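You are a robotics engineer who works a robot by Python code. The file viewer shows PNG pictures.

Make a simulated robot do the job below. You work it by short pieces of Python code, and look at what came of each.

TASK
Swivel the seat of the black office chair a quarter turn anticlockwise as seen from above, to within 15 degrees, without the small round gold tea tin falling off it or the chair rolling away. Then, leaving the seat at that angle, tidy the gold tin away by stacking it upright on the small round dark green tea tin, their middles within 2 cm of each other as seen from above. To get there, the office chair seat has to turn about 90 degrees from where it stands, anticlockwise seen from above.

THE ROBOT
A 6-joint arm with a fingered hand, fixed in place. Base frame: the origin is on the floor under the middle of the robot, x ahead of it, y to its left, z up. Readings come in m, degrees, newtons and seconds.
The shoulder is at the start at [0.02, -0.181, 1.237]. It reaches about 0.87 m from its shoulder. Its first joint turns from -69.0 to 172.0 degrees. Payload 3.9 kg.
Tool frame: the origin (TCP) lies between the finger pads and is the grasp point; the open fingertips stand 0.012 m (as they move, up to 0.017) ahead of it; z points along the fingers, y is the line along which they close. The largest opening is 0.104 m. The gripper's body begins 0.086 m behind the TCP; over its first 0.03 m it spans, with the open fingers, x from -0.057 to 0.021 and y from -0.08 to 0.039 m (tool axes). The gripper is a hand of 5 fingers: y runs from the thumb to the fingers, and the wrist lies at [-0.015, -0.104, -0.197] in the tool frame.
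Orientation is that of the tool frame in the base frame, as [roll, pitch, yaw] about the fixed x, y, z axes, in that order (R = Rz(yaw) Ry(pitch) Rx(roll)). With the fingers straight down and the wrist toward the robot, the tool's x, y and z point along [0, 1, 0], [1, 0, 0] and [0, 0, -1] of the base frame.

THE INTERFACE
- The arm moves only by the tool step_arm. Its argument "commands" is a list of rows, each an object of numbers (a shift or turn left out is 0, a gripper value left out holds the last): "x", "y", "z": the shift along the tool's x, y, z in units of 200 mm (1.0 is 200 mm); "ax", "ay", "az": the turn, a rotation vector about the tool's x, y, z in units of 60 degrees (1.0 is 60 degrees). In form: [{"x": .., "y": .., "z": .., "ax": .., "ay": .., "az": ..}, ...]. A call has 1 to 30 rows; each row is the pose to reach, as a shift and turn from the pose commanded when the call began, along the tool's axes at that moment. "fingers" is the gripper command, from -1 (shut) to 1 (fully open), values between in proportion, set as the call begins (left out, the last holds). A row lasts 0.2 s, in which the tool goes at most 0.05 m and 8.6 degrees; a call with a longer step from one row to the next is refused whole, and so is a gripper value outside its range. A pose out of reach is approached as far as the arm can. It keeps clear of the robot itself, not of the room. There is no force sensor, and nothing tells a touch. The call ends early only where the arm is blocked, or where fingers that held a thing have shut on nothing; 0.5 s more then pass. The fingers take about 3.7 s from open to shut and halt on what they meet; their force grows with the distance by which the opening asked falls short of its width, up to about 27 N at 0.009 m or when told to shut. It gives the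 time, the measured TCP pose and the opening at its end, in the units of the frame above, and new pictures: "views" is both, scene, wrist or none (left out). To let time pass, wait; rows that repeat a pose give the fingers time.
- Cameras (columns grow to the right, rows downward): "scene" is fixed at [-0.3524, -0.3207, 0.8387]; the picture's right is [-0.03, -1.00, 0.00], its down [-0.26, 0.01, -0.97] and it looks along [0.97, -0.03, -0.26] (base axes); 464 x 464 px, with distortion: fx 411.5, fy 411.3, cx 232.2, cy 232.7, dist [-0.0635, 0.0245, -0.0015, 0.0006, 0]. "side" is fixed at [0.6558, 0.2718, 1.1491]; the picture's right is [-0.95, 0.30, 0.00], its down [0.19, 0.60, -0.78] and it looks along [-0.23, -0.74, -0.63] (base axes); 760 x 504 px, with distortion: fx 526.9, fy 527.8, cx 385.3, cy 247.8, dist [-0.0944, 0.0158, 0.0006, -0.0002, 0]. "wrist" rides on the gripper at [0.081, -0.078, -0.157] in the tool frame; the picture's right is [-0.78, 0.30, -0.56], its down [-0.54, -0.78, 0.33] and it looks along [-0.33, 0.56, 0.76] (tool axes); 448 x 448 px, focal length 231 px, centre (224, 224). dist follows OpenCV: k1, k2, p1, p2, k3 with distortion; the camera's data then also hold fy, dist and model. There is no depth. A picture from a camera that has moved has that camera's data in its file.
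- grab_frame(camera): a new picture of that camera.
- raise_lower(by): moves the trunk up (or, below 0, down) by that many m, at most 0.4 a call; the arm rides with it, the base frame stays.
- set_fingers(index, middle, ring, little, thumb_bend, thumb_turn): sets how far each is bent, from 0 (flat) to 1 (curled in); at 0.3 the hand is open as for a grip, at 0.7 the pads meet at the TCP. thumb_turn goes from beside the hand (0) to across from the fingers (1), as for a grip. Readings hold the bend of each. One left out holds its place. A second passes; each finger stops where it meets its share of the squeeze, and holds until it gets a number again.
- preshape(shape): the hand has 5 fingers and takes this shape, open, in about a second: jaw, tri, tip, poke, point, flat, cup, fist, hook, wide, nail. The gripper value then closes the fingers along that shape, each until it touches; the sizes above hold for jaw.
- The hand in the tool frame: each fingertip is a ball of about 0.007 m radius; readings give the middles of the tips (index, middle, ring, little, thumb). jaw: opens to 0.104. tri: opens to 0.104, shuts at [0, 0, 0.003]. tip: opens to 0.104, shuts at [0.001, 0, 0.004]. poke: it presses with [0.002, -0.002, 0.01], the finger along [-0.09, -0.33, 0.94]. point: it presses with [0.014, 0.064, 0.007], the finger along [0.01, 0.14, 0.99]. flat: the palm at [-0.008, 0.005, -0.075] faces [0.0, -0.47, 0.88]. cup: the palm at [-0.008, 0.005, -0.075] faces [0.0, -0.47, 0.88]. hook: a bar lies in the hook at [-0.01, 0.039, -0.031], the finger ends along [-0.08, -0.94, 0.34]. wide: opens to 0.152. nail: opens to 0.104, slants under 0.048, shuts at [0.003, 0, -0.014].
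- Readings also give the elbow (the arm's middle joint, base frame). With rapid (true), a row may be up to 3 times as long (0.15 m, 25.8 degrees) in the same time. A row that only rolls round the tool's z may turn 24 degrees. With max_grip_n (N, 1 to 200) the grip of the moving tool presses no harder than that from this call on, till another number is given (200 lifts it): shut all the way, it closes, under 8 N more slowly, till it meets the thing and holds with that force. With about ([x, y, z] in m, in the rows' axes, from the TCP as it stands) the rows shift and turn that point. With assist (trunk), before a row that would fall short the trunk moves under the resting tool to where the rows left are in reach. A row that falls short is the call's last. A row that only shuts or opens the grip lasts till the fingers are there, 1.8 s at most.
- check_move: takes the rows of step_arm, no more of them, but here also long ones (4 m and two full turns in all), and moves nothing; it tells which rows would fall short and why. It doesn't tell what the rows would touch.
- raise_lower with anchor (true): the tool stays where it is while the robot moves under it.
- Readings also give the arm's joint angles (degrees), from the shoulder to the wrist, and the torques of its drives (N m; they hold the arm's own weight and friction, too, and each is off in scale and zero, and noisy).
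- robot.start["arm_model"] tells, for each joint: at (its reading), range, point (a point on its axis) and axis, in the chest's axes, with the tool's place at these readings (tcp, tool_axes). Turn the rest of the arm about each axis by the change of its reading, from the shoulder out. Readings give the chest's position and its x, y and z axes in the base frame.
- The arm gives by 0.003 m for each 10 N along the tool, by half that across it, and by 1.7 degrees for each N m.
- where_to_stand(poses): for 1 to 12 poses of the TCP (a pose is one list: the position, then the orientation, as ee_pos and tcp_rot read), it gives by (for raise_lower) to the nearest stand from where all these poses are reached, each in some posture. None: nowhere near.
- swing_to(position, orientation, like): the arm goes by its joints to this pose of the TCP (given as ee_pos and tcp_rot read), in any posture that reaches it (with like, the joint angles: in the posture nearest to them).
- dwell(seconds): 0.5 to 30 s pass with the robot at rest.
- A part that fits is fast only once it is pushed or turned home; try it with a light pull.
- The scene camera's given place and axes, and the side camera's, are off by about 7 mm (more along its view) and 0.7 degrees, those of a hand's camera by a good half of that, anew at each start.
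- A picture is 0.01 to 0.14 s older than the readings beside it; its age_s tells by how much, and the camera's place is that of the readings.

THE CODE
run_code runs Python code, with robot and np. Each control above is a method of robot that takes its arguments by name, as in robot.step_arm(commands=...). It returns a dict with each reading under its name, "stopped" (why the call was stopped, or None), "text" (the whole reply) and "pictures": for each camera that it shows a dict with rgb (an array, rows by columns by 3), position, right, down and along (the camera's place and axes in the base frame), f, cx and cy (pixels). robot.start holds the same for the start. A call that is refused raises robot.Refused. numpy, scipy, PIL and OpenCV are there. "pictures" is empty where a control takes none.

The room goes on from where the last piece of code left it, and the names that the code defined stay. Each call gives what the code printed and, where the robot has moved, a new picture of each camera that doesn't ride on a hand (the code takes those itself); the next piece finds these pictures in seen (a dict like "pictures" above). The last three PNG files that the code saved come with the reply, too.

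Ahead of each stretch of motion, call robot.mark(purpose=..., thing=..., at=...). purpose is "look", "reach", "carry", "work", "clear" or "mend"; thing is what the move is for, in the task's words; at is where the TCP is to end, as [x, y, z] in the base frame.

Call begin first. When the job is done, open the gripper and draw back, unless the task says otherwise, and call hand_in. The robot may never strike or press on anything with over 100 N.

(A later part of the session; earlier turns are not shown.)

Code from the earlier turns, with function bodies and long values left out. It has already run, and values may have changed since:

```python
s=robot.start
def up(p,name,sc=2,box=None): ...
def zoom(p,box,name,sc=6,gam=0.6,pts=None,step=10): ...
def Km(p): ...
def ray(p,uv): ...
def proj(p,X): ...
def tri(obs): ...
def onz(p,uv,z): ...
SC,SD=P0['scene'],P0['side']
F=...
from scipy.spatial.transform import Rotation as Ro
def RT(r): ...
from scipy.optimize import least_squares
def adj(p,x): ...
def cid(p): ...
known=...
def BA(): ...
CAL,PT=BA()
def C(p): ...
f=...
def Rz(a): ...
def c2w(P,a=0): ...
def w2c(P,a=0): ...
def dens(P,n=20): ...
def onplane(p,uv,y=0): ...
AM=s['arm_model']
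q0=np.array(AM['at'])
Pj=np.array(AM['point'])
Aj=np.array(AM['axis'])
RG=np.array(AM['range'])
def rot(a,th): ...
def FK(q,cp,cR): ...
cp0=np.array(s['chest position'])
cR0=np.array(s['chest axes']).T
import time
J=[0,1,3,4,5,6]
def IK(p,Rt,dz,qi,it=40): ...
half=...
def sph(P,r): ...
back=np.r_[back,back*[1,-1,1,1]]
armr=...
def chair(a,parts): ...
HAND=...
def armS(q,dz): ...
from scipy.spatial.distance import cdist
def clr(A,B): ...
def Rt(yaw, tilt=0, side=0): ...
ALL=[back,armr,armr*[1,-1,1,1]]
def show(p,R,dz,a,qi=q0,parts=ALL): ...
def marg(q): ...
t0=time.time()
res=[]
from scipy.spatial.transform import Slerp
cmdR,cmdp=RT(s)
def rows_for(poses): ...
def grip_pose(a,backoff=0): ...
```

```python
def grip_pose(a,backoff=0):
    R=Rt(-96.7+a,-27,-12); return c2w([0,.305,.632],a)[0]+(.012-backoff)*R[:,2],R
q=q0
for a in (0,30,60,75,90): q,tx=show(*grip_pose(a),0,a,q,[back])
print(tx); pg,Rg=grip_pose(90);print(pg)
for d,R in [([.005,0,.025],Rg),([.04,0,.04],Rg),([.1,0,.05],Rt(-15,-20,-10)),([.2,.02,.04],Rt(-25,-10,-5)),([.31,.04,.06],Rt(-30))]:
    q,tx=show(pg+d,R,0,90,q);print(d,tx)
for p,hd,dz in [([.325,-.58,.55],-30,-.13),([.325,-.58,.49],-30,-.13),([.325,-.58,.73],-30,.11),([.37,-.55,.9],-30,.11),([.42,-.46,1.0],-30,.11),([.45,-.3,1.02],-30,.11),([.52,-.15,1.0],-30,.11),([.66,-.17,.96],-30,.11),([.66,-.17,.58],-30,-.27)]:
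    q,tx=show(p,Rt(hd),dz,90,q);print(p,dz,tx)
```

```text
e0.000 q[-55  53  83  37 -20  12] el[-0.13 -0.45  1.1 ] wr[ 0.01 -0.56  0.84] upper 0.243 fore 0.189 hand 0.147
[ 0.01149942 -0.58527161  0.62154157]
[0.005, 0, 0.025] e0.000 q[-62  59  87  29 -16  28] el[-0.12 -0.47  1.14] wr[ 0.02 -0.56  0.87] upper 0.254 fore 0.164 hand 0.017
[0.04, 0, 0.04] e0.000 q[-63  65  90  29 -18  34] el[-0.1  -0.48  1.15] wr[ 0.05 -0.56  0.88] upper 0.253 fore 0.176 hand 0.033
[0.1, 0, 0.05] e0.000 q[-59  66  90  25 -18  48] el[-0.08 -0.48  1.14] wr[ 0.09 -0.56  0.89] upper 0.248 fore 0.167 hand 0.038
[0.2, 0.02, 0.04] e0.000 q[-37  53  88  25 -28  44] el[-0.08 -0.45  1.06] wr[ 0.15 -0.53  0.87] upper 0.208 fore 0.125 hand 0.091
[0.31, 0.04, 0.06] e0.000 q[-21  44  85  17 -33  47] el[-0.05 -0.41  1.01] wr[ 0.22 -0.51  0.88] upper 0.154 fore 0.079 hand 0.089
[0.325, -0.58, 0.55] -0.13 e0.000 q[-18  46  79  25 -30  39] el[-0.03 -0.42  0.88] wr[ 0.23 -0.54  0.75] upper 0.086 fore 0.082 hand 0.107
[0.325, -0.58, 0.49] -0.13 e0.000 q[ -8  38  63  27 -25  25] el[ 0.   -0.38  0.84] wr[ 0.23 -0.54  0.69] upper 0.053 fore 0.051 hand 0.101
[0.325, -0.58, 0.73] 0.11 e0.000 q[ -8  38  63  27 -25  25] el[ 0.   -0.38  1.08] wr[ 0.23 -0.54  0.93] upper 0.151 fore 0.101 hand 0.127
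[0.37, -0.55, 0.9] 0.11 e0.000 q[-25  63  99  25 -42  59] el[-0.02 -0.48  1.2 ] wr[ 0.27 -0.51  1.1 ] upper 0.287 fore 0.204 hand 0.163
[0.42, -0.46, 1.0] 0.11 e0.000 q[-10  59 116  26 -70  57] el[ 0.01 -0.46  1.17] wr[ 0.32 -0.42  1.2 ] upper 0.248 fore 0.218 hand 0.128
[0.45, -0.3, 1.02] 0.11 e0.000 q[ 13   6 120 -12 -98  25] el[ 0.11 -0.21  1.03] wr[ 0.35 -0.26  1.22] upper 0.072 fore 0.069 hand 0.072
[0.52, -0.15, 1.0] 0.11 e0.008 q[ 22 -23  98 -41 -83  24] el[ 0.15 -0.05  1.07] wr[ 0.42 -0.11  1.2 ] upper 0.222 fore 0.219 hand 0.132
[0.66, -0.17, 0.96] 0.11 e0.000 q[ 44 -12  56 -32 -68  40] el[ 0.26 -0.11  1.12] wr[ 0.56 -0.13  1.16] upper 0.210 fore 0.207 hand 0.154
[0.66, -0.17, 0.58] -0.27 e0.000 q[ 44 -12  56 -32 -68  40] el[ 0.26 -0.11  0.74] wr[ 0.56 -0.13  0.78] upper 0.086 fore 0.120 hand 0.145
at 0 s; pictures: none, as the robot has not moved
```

```python
from scipy.interpolate import CubicSpline
from scipy.spatial.transform import RotationSpline
def path(wps,vp=.035,vr=7.,ramp=2,start=None):
    W=[start or (cmdp,cmdR)]+[(np.array(p,float),R) for p,R in wps]
    P=np.array([w[0] for w in W]); RR=Ro.from_matrix(np.array([w[1] for w in W]))
    u=np.r_[0,np.cumsum(np.maximum(np.linalg.norm(np.diff(P,axis=0),axis=1)/vp,np.degrees((RR[:-1].inv()*RR[1:]).magnitude())/vr))]
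    cs=CubicSpline(u,P,bc_type='natural'); rs=RotationSpline(u,RR) if len(W)>2 else Slerp(u,RR)
    uu=np.linspace(0,u[-1],400); pp=cs(uu); rr=rs(uu)
    L=np.r_[0,np.cumsum(np.maximum(np.linalg.norm(np.diff(pp,axis=0),axis=1)/vp,np.degrees((rr[:-1].inv()*rr[1:]).magnitude())/vr))]
    n=1
    while True:
        k=np.arange(n); v=np.minimum(1,np.minimum(k+1,n-k)/(ramp+1))
        if v.sum()>=L[-1]: break
        n+=1
    us=np.clip(np.interp(np.cumsum(v)/v.sum()*L[-1],L,uu),0,u[-1])
    return list(zip(cs(us),rs(us).as_matrix()))
def brief(r): print({k:r.get(k) for k in ('stopped','t','ee_pos','tcp_rot','opening','bend','joint angles','joint torques','chest position','trunk travel left (down, up)')})
def run(poses,**kw):
    global cmdp,cmdR,last
    last=robot.step_arm(commands=rows_for(poses),**kw); brief(last)
    cmdp,cmdR=poses[-1]
    R,p=RT(last); print('err',(p-cmdp).round(4),np.degrees(Ro.from_matrix(R@cmdR.T).as_rotvec()).round(2))
    if last['stopped']: print(last['text'])
    return last
ps=path([grip_pose(0,.065)]); print(len(ps))
ck=robot.check_move(commands=rows_for(ps)); print(ck['text'])
if 'would fall short' not in ck['text'] or 'none' in ck['text'].split('\n')[0]:
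    robot.mark(purpose='reach',thing='armrest of the black office chair',at=grip_pose(0)[0].tolist())
    r=run(ps,views='wrist'); W1=r['pictures']['wrist']; R1=r
    box=c2w([[x,y,z] for x,z in ((-.107,.631),(.033,.645),(.144,.619)) for y in (.283,.326)])
    zoom(W1,(0,0,448,448),'a.png',2.3,pts=proj(C(W1),np.r_[box,[PT['gold top']],[PT['green top']]]),step=40)
```

```text
16
every row is in reach
fingertips at the last pose, as now bent (base frame): [[0.363, -0.391, 0.649], [0.346, -0.391, 0.651], [0.33, -0.392, 0.658], [0.319, -0.399, 0.678], [0.37, -0.288, 0.704]]
{'stopped': None, 't': 4.3, 'ee_pos': [0.3632, -0.3423, 0.679], 'tcp_rot': [-152.3, 10.9, -1.1], 'opening': 0.1036, 'bend': [0.3, 0.3, 0.3, 0.3, 0.3, 0.97], 'joint angles': [9.3, 14.0, 0.0, 82.7, 4.0, -100.7, 87.6], 'joint torques': [6.94, 5.39, 0.21, 6.02, -1.21, -0.23, -0.07], 'chest position': [-0.0198, -0.0035, 1.2377], 'trunk travel left (down, up)': [-0.341, 0.116]}
err [-0.0006 -0.0016  0.0008] [0.19 0.22 0.05]
at 4 s; pictures: scene, side, a.png
```

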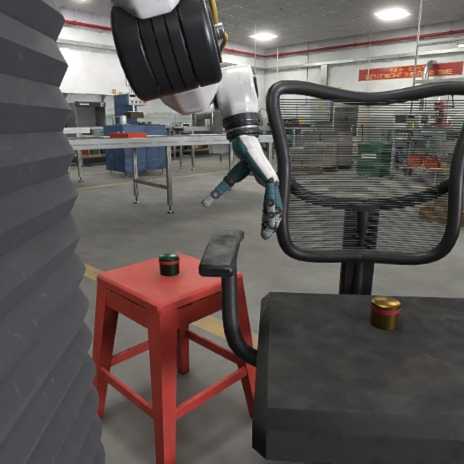

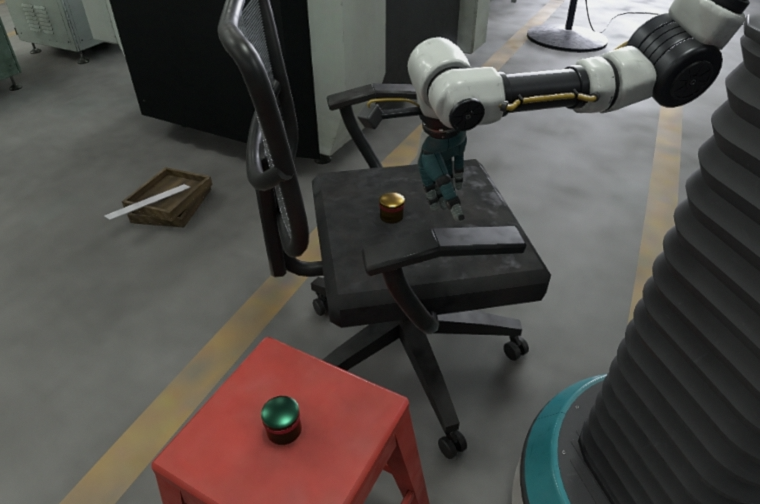

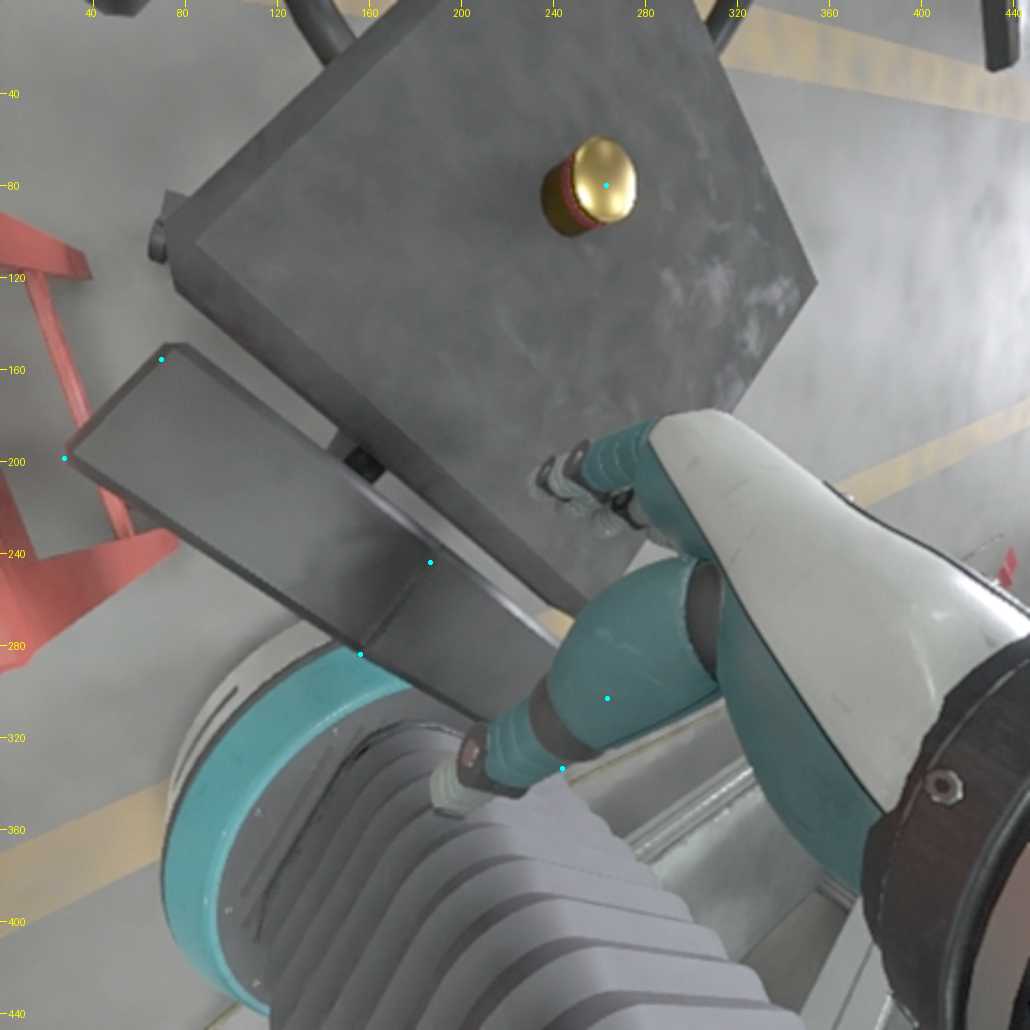

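```python
R,t=RT(R1); tips1=np.array(R1['fingertips'])@R.T+t
SC1,SD1=seen['scene'],seen['side']
zoom(SC1,(185,150,305,255),'a.png',9,pts=proj(C(SC1),tips1))
zoom(SD1,(400,150,490,240),'b.png',10,pts=proj(C(SD1),tips1))
zoom(W1,(220,0,448,150),'c.png',5,step=20)
```

```text
at 4 s; pictures: a.png, b.png, c.png
```

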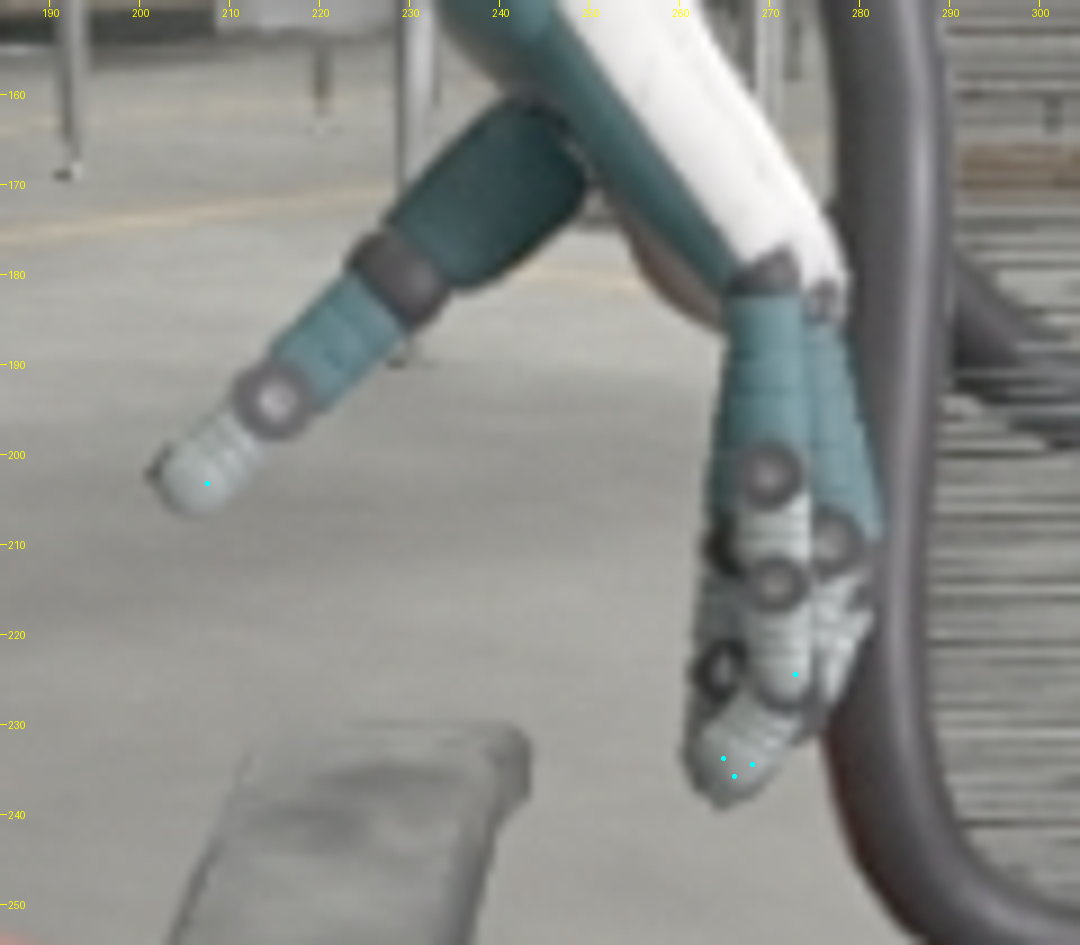

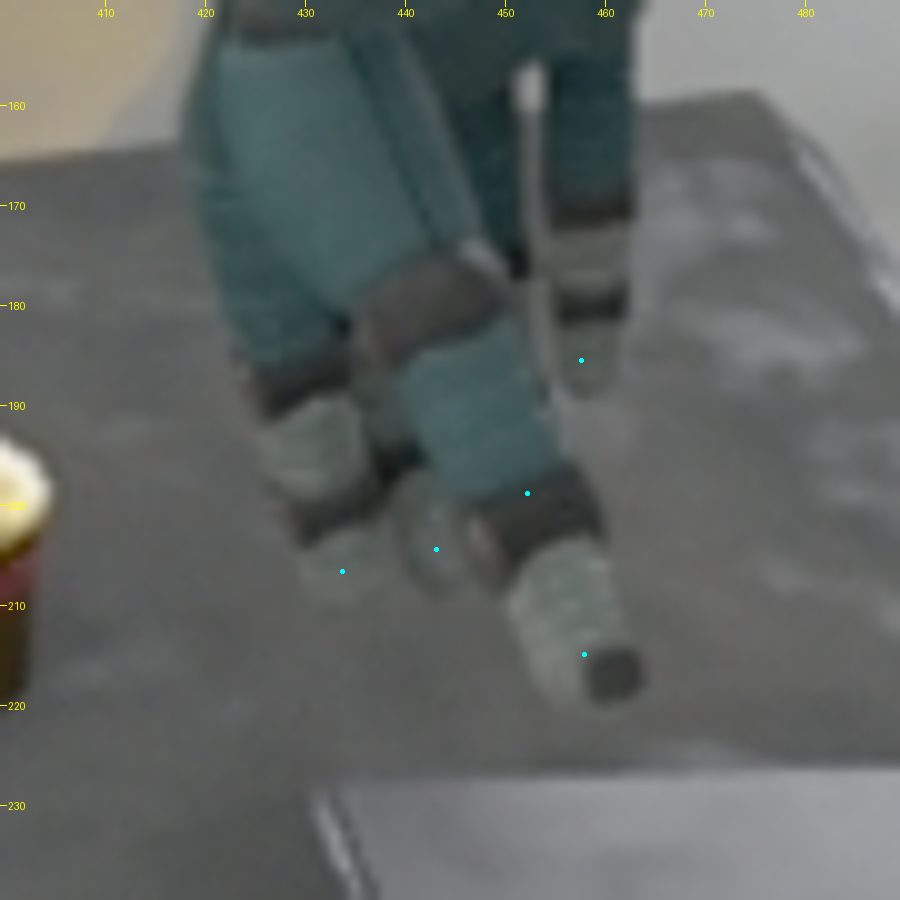

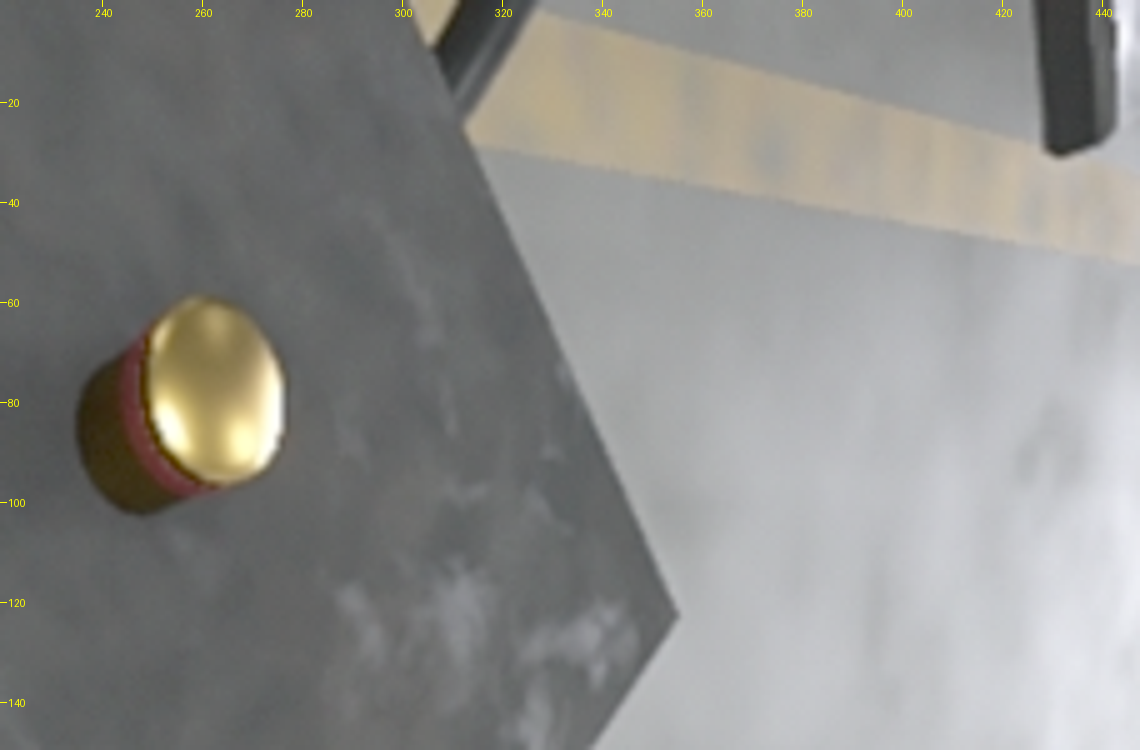

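```python
F['gold top'].append((W1,(262.6,77.8)));F['seat top rear left'].append((W1,(85.5,104.5)))
F['arm mid outer'].append((W1,(157,279)));F['arm mid inner']=[(SD,(432.5,229)),(W1,(187,241))]
F['seat far front']=[(SD,(475,158.7)),(W1,(355,122.6))]
F['far arm front inner']=[(SD,(430,90.5)),(W1,(439.5,28))]
known+=[(SC1,(206.6,202.5),tips1[4]),(SC1,(272,223.7),tips1[3]),(SD1,(457.8,215.3),tips1[4]),(SD1,(458.2,185.8),tips1[3]),(SD1,(433.7,206),tips1[0]),(SD1,(443.3,205),tips1[1])]
CAL,PT=BA(); print(CAL.round(4)); sd=C(SD)
for k in F: print(k,*tri([(C(p),uv) for p,uv in F[k]]),w2c(PT[k]).round(4))
for z in (.095,.1,.105):
    L=np.array([onz(sd,uv,z)[:2] for uv in [(452,425),(520.5,327),(314,283)]])
    o=least_squares(f,[.3,-.6,.3,1.5]); print(z,o.x,o.fun.round(3))
```

```text
[[-0.0045 -0.0016 -0.0038 -0.0017 -0.0045 -0.0076]
 [-0.0018 -0.0009  0.0016 -0.0017  0.0043 -0.0006]
 [-0.0026  0.0012 -0.0019  0.0031  0.0091 -0.0001]]
arm front outer [ 0.2506 -0.2841  0.6294] [[-0.1, 0.1], [0.2, 0.0], [0.4, -0.1]] [[-0.1081  0.3246  0.6294]]
arm front inner [ 0.2446 -0.3272  0.63  ] [[-0.3, -0.1], [-0.4, -0.1], [-0.2, 0.5]] [[-0.1087  0.281   0.63  ]]
arm mid outer [ 0.3908 -0.2999  0.6431] [[1.3, -0.5], [-0.2, 0.8], [-0.6, 0.1], [-0.4, 1.6]] [[0.0334 0.3243 0.6429]]
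arm mid inner [ 0.3849 -0.3429  0.6432] [[-0.4, 0.2], [0.7, 0.4]] [[0.0327 0.2818 0.6431]]
arm rear outer [ 0.5015 -0.3125  0.6173] [[-0.0, 0.0], [-0.0, -0.0]] [[0.1445 0.3255 0.6173]]
arm rear inner [ 0.4951 -0.3568  0.6193] [[-0.3, -0.4], [-0.5, 0.1]] [[0.1433 0.2809 0.6192]]
green top [ 0.6694 -0.1766  0.5057] [[0.1, -0.1], [0.2, 0.4], [0.1, 0.0]] [[0.2954 0.48   0.506 ]]
gold top [ 0.3595 -0.6289  0.5123] [[-0.4, 0.5], [-0.7, -0.5], [0.3, 0.7]] [[ 0.0409 -0.0055  0.5123]]
stool near [ 0.4793 -0.1788  0.4531] [[-0.2, 0.4], [-0.1, -0.5], [0.1, -0.3]] [[0.1069 0.4559 0.4528]]
stool right [ 0.668  -0.3633  0.4579] [[-0.2, 0.2], [-0.2, -0.3]] [[0.3157 0.2947 0.4578]]
stool left [0.6763 0.0135 0.4496] [[0.0, 0.0], [-0.0, -0.1]] [[0.28   0.6697 0.4496]]
stool far [ 0.8581 -0.1758  0.4585] [[0.0, -0.1], [-0.0, 0.1], [-0.0, 0.2]] [[0.4826 0.5029 0.4587]]
seat top rear left [ 0.5295 -0.4254  0.4648] [[-0.4, -0.8], [-0.1, 0.2], [0.2, 1.5], [-1.9, 0.1]] [[0.1846 0.2154 0.4639]]
seat top front left [ 0.1248 -0.3794  0.4627] [[0.9, 0.3], [0.8, -0.3], [0.2, -1.7]] [[-0.2223  0.2156  0.4634]]
leg [ 0.3121 -0.3126  0.0945] [[0.1, 0.1], [0.1, -0.1]] [[-0.0436  0.3033  0.0945]]
wh1 [ 0.3245 -0.2957  0.0317] [[1.1, 0.5], [0.9, -0.3]] [[-0.0329  0.3204  0.031 ]]
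wh2 [ 0.2947 -0.3071  0.0326] [[-1.0, -0.4], [-0.9, 0.3]] [[-0.0618  0.3076  0.0329]]
seat far front [ 0.0614 -0.8258  0.4545] [[0.0, -0.1], [-0.1, 0.0]] [[-0.2328 -0.2357  0.4545]]
far arm front inner [ 0.1673 -0.9041  0.6224] [[0.4, 0.9], [1.5, -1.4]] [[-0.1171 -0.2954  0.6226]]
0.095 [ 0.32188563 -0.62109965  0.31201839  1.60198338] [ 0.    -0.003 -0.002  0.003  0.002  0.001]
0.1 [ 0.32350077 -0.61686322  0.31056162  1.60196416] [ 0.    -0.003 -0.002  0.003  0.002  0.001]
0.105 [ 0.3250869  -0.61262258  0.30910154  1.60203899] [ 0.    -0.003 -0.002  0.003  0.002  0.001]
at 4 s; pictures: none, as the robot has not moved
```

```python
AX=np.array([.321,-.622,0])
def grip_pose(a,backoff=0):
    R=Rt(-96.7+a,-27,-12); return c2w([0,.3065,.630],a)[0]+(.012-backoff)*R[:,2],R
r=run(path([grip_pose(0)],vp=.02,ramp=1))
r=run([grip_pose(0)]*2,fingers=-1,max_grip_n=20,views='wrist'); print(r['fingertips'])
R,t=RT(r); print(w2c(np.array(r['fingertips'])@R.T+t).round(4))
W2=r['pictures']['wrist']; zoom(W2,(0,0,448,448),'a.png',2.3,step=40)
g=robot.grab_frame(camera='scene')['pictures']['scene']; zoom(g,(170,170,300,290),'b.png',8)
g=robot.grab_frame(camera='side')['pictures']['side']; zoom(g,(350,150,540,300),'c.png',6)
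```

```text
{'stopped': None, 't': 5.8, 'ee_pos': [0.3551, -0.3128, 0.6204], 'tcp_rot': [-152.3, 10.9, -1.2], 'opening': 0.1036, 'bend': [0.3, 0.3, 0.3, 0.3, 0.3, 0.97], 'joint angles': [9.3, 8.6, 0.0, 72.7, -1.0, -90.7, 88.6], 'joint torques': [6.56, 3.35, 0.33, 5.76, -1.37, -0.12, -0.04], 'chest position': [-0.0198, -0.0032, 1.2377], 'trunk travel left (down, up)': [-0.341, 0.116]}
err [ 0.0002 -0.0008  0.0009] [ 0.19  0.22 -0.05]
{'stopped': None, 't': 9.9, 'ee_pos': [0.3557, -0.3117, 0.6188], 'tcp_rot': [-152.3, 10.8, -1.0], 'opening': 0.0368, 'bend': [0.58, 0.61, 0.52, 0.52, 0.53, 1.0], 'joint angles': [9.1, 8.7, 0.0, 72.8, -0.9, -90.5, 88.3], 'joint torques': [6.66, 5.1, 0.4, 7.05, -1.71, -0.69, 0.07], 'chest position': [-0.0193, -0.0035, 1.2376], 'trunk travel left (down, up)': [-0.341, 0.116]}
err [ 0.0008  0.0003 -0.0007] [0.18 0.12 0.15]
[[0.006, 0.0229, 0.0033], [-0.0108, 0.0186, 0.0024], [-0.0272, 0.0312, 0.0], [-0.0431, 0.0328, -0.0121], [0.0012, -0.0284, 0.0012]]
[[ 0.0035  0.2939  0.6043]
 [-0.0128  0.2957  0.6102]
 [-0.0283  0.2818  0.6097]
 [-0.0413  0.2734  0.6224]
 [-0.0009  0.3381  0.6305]]
at 10 s; pictures: scene, side, a.png, b.png, c.png
```

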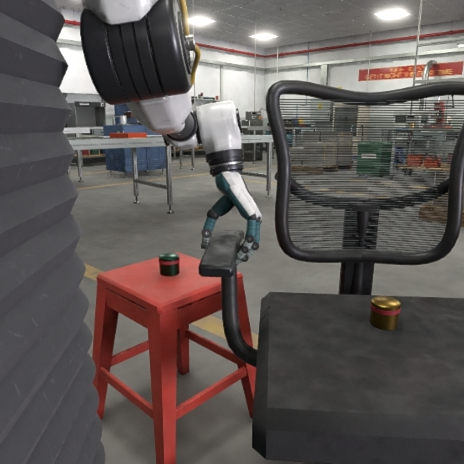

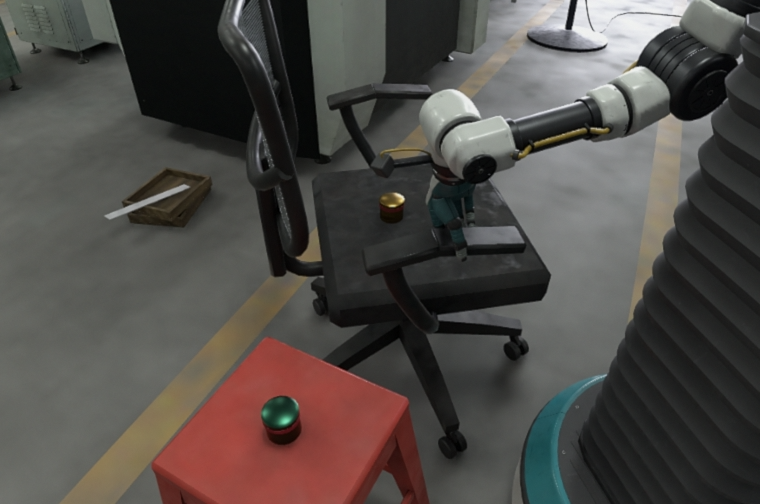

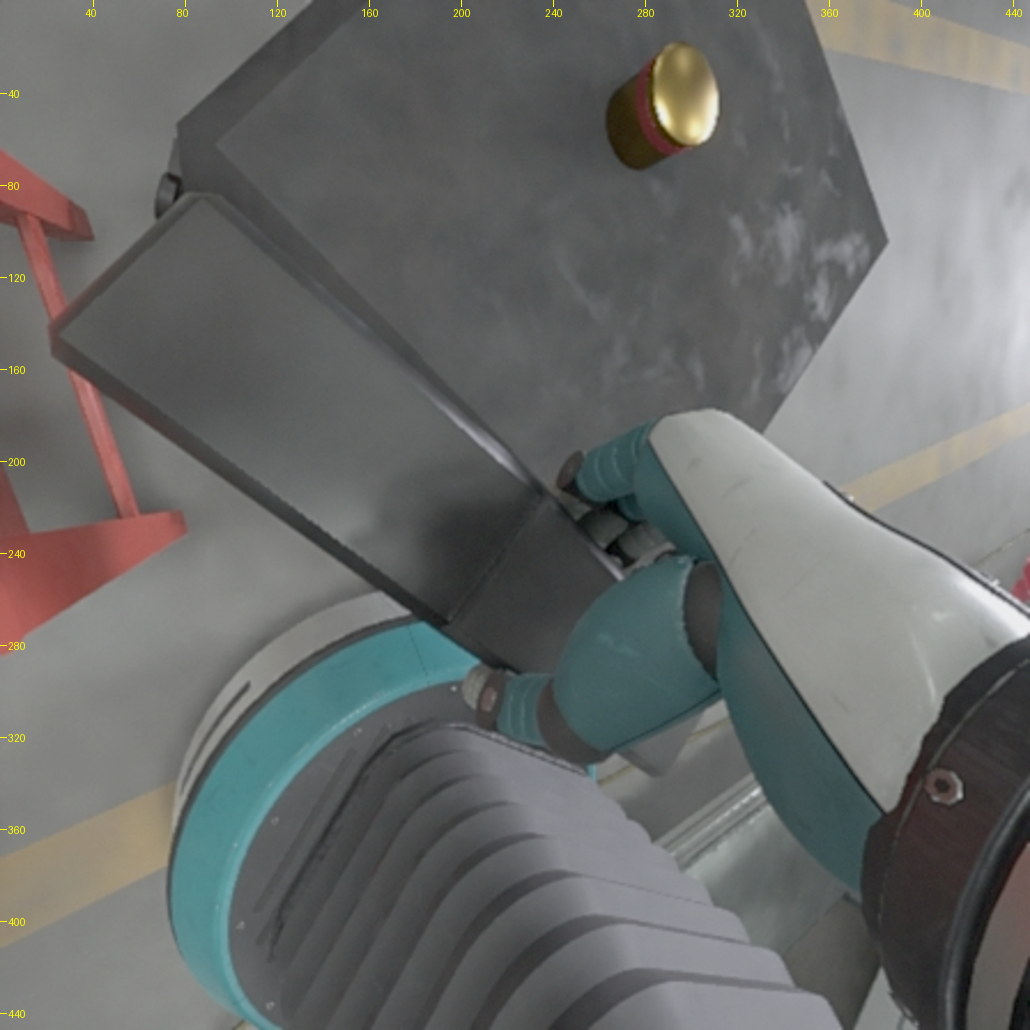

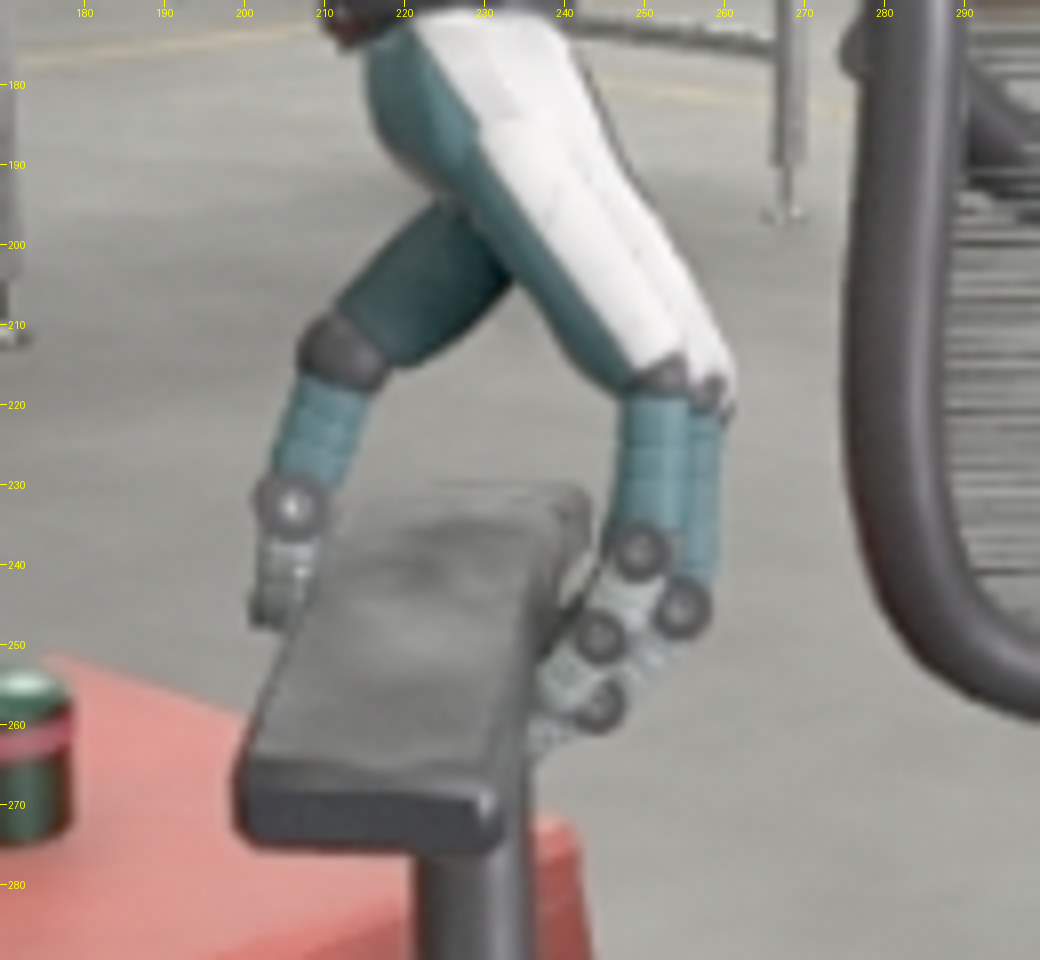

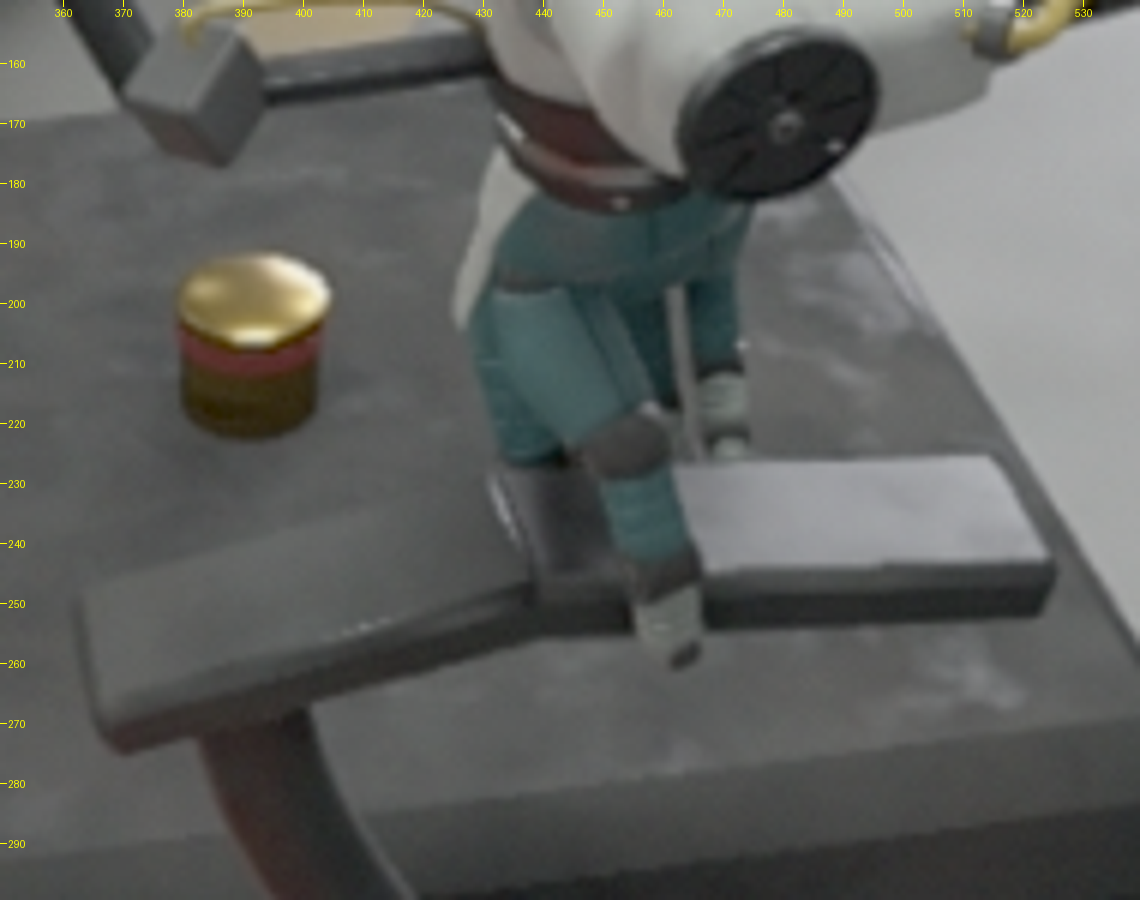

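```python
def ease(a,b,n,ramp=4):
    k=np.arange(n); v=np.minimum(1,np.minimum(k+1,n-k)/(ramp+1)); return a+(b-a)*np.cumsum(v)/v.sum()
robot.mark(purpose='work',thing='seat of the black office chair',at=grip_pose(90)[0].tolist())
r=run([grip_pose(a) for a in ease(0,35,17)],views='wrist'); print(r['fingertips'])
W3=r['pictures']['wrist']; zoom(W3,(0,0,448,448),'a.png',2.3,step=40)
CP=np.concatenate([w2c(PT[k]) for k in PT if k.startswith(('arm','gold','seat top'))]); CP=np.r_[CP,CP*[1,-1,1]]
g=robot.grab_frame(camera='side')['pictures']['side']; zoom(g,(220,40,600,480),'b.png',3,pts=np.r_[proj(C(g),c2w(CP,35)),[(452,425),(520.5,327),(314,283),(446.5,447),(511.5,350)]],step=20)
```

```text
{'stopped': None, 't': 13.7, 'ee_pos': [0.1715, -0.3501, 0.6203], 'tcp_rot': [-152.2, 10.4, 34.0], 'opening': 0.0361, 'bend': [0.57, 0.61, 0.52, 0.52, 0.54, 1.0], 'joint angles': [-25.3, 17.7, 0.0, 101.7, 2.7, -78.5, 62.1], 'joint torques': [-0.46, 4.99, 0.22, 7.68, -1.44, -0.97, -0.21], 'chest position': [-0.0208, -0.0051, 1.2369], 'trunk travel left (down, up)': [-0.341, 0.116]}
err [ 0.0005 -0.0015  0.0008] [ 0.39 -0.07  0.14]
[[0.0063, 0.0236, 0.0027], [-0.0112, 0.0194, 0.0029], [-0.0276, 0.0315, -0.0004], [-0.0429, 0.033, -0.0126], [0.0012, -0.0284, 0.0012]]
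at 14 s; pictures: scene, side, a.png, b.png
```

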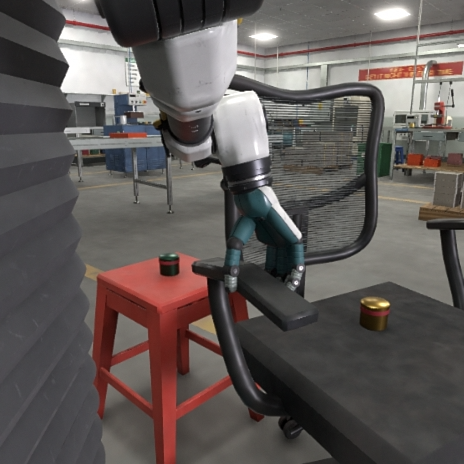

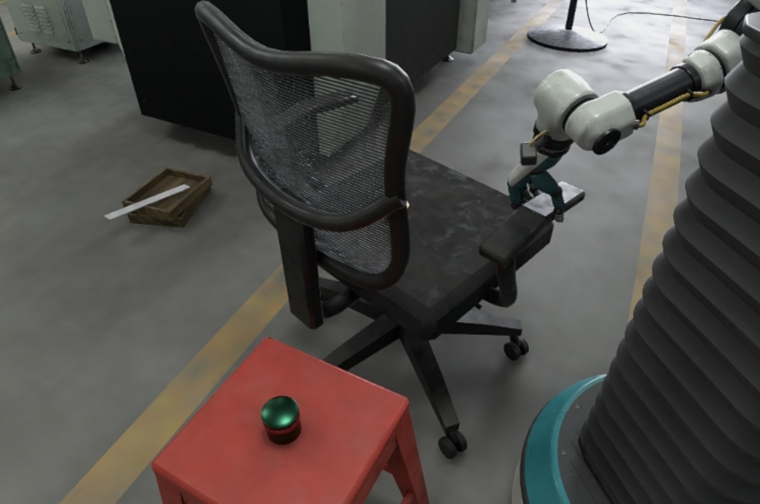

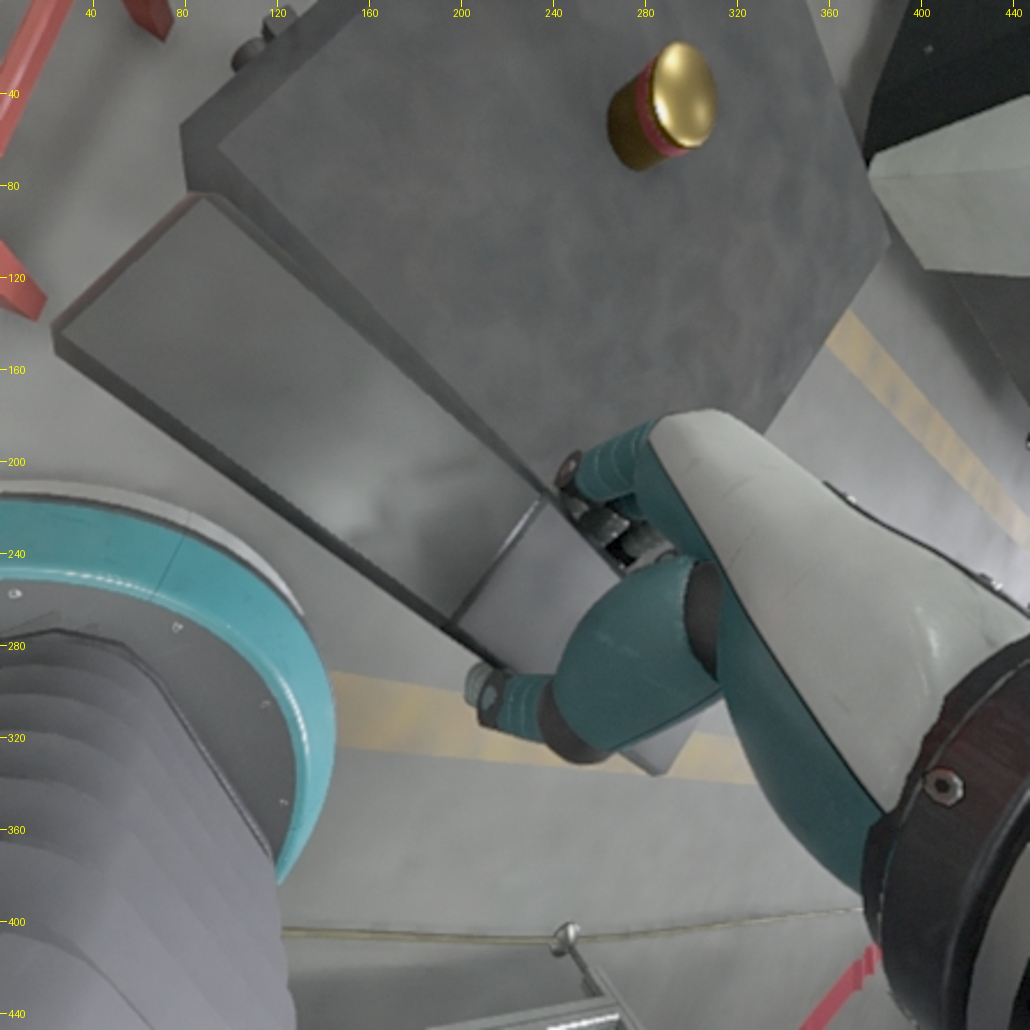

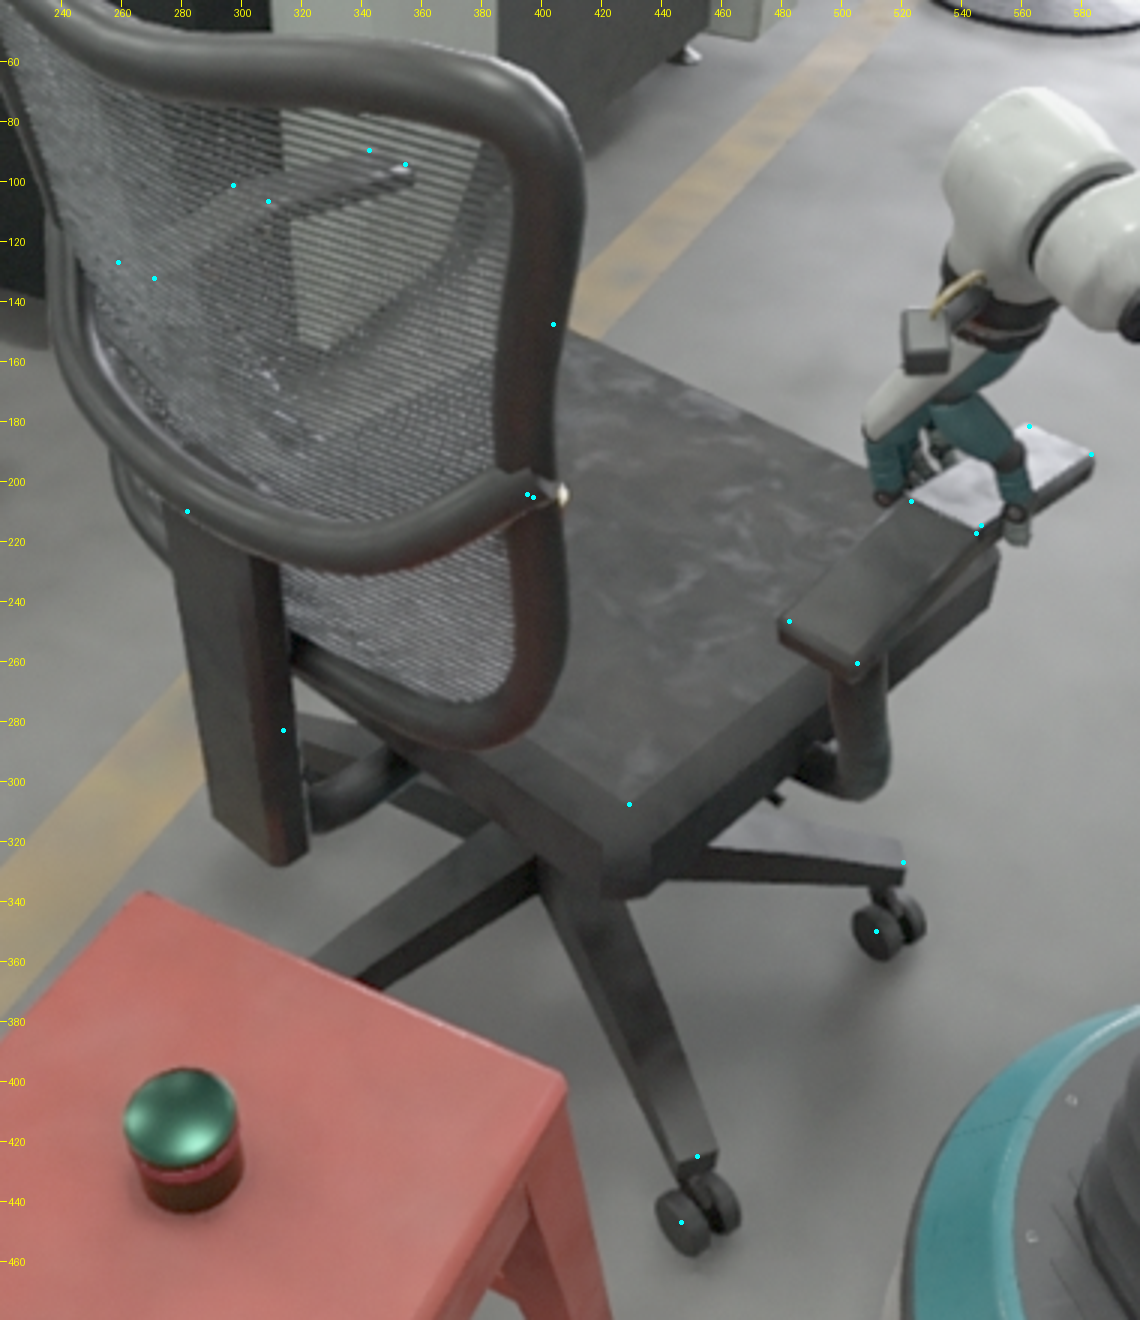

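```python
r=run([grip_pose(a) for a in ease(35,89.5,24)],views='wrist'); print(r['fingertips'])
W4=r['pictures']['wrist']; zoom(W4,(0,0,448,448),'a.png',2.3,step=40)
g=robot.grab_frame(camera='side')['pictures']['side']; zoom(g,(180,0,700,480),'b.png',2.5,pts=np.r_[proj(C(g),c2w(np.r_[CP,half,half*[1,-1,1]],89.5)),[(452,425),(520.5,327),(314,283),(446.5,447),(511.5,350)]],step=20)
```

```text
{'stopped': None, 't': 19.0, 'ee_pos': [0.0135, -0.5851, 0.6211], 'tcp_rot': [-152.2, 10.6, 88.6], 'opening': 0.0366, 'bend': [0.56, 0.6, 0.52, 0.52, 0.54, 1.0], 'joint angles': [-54.8, 53.0, 0.0, 83.7, 34.9, -20.8, 14.8], 'joint torques': [-5.91, 7.67, 0.35, -1.14, -0.71, -1.03, -0.41], 'chest position': [-0.0209, -0.0065, 1.2362], 'trunk travel left (down, up)': [-0.341, 0.116]}
err [0.0022 0.0003 0.0016] [0.08 0.28 0.24]
[[0.0065, 0.0257, 0.0029], [-0.0102, 0.0196, 0.004], [-0.0276, 0.0315, -0.0004], [-0.0424, 0.0333, -0.0135], [0.001, -0.0279, 0.0021]]
at 19 s; pictures: scene, side, a.png, b.png
```

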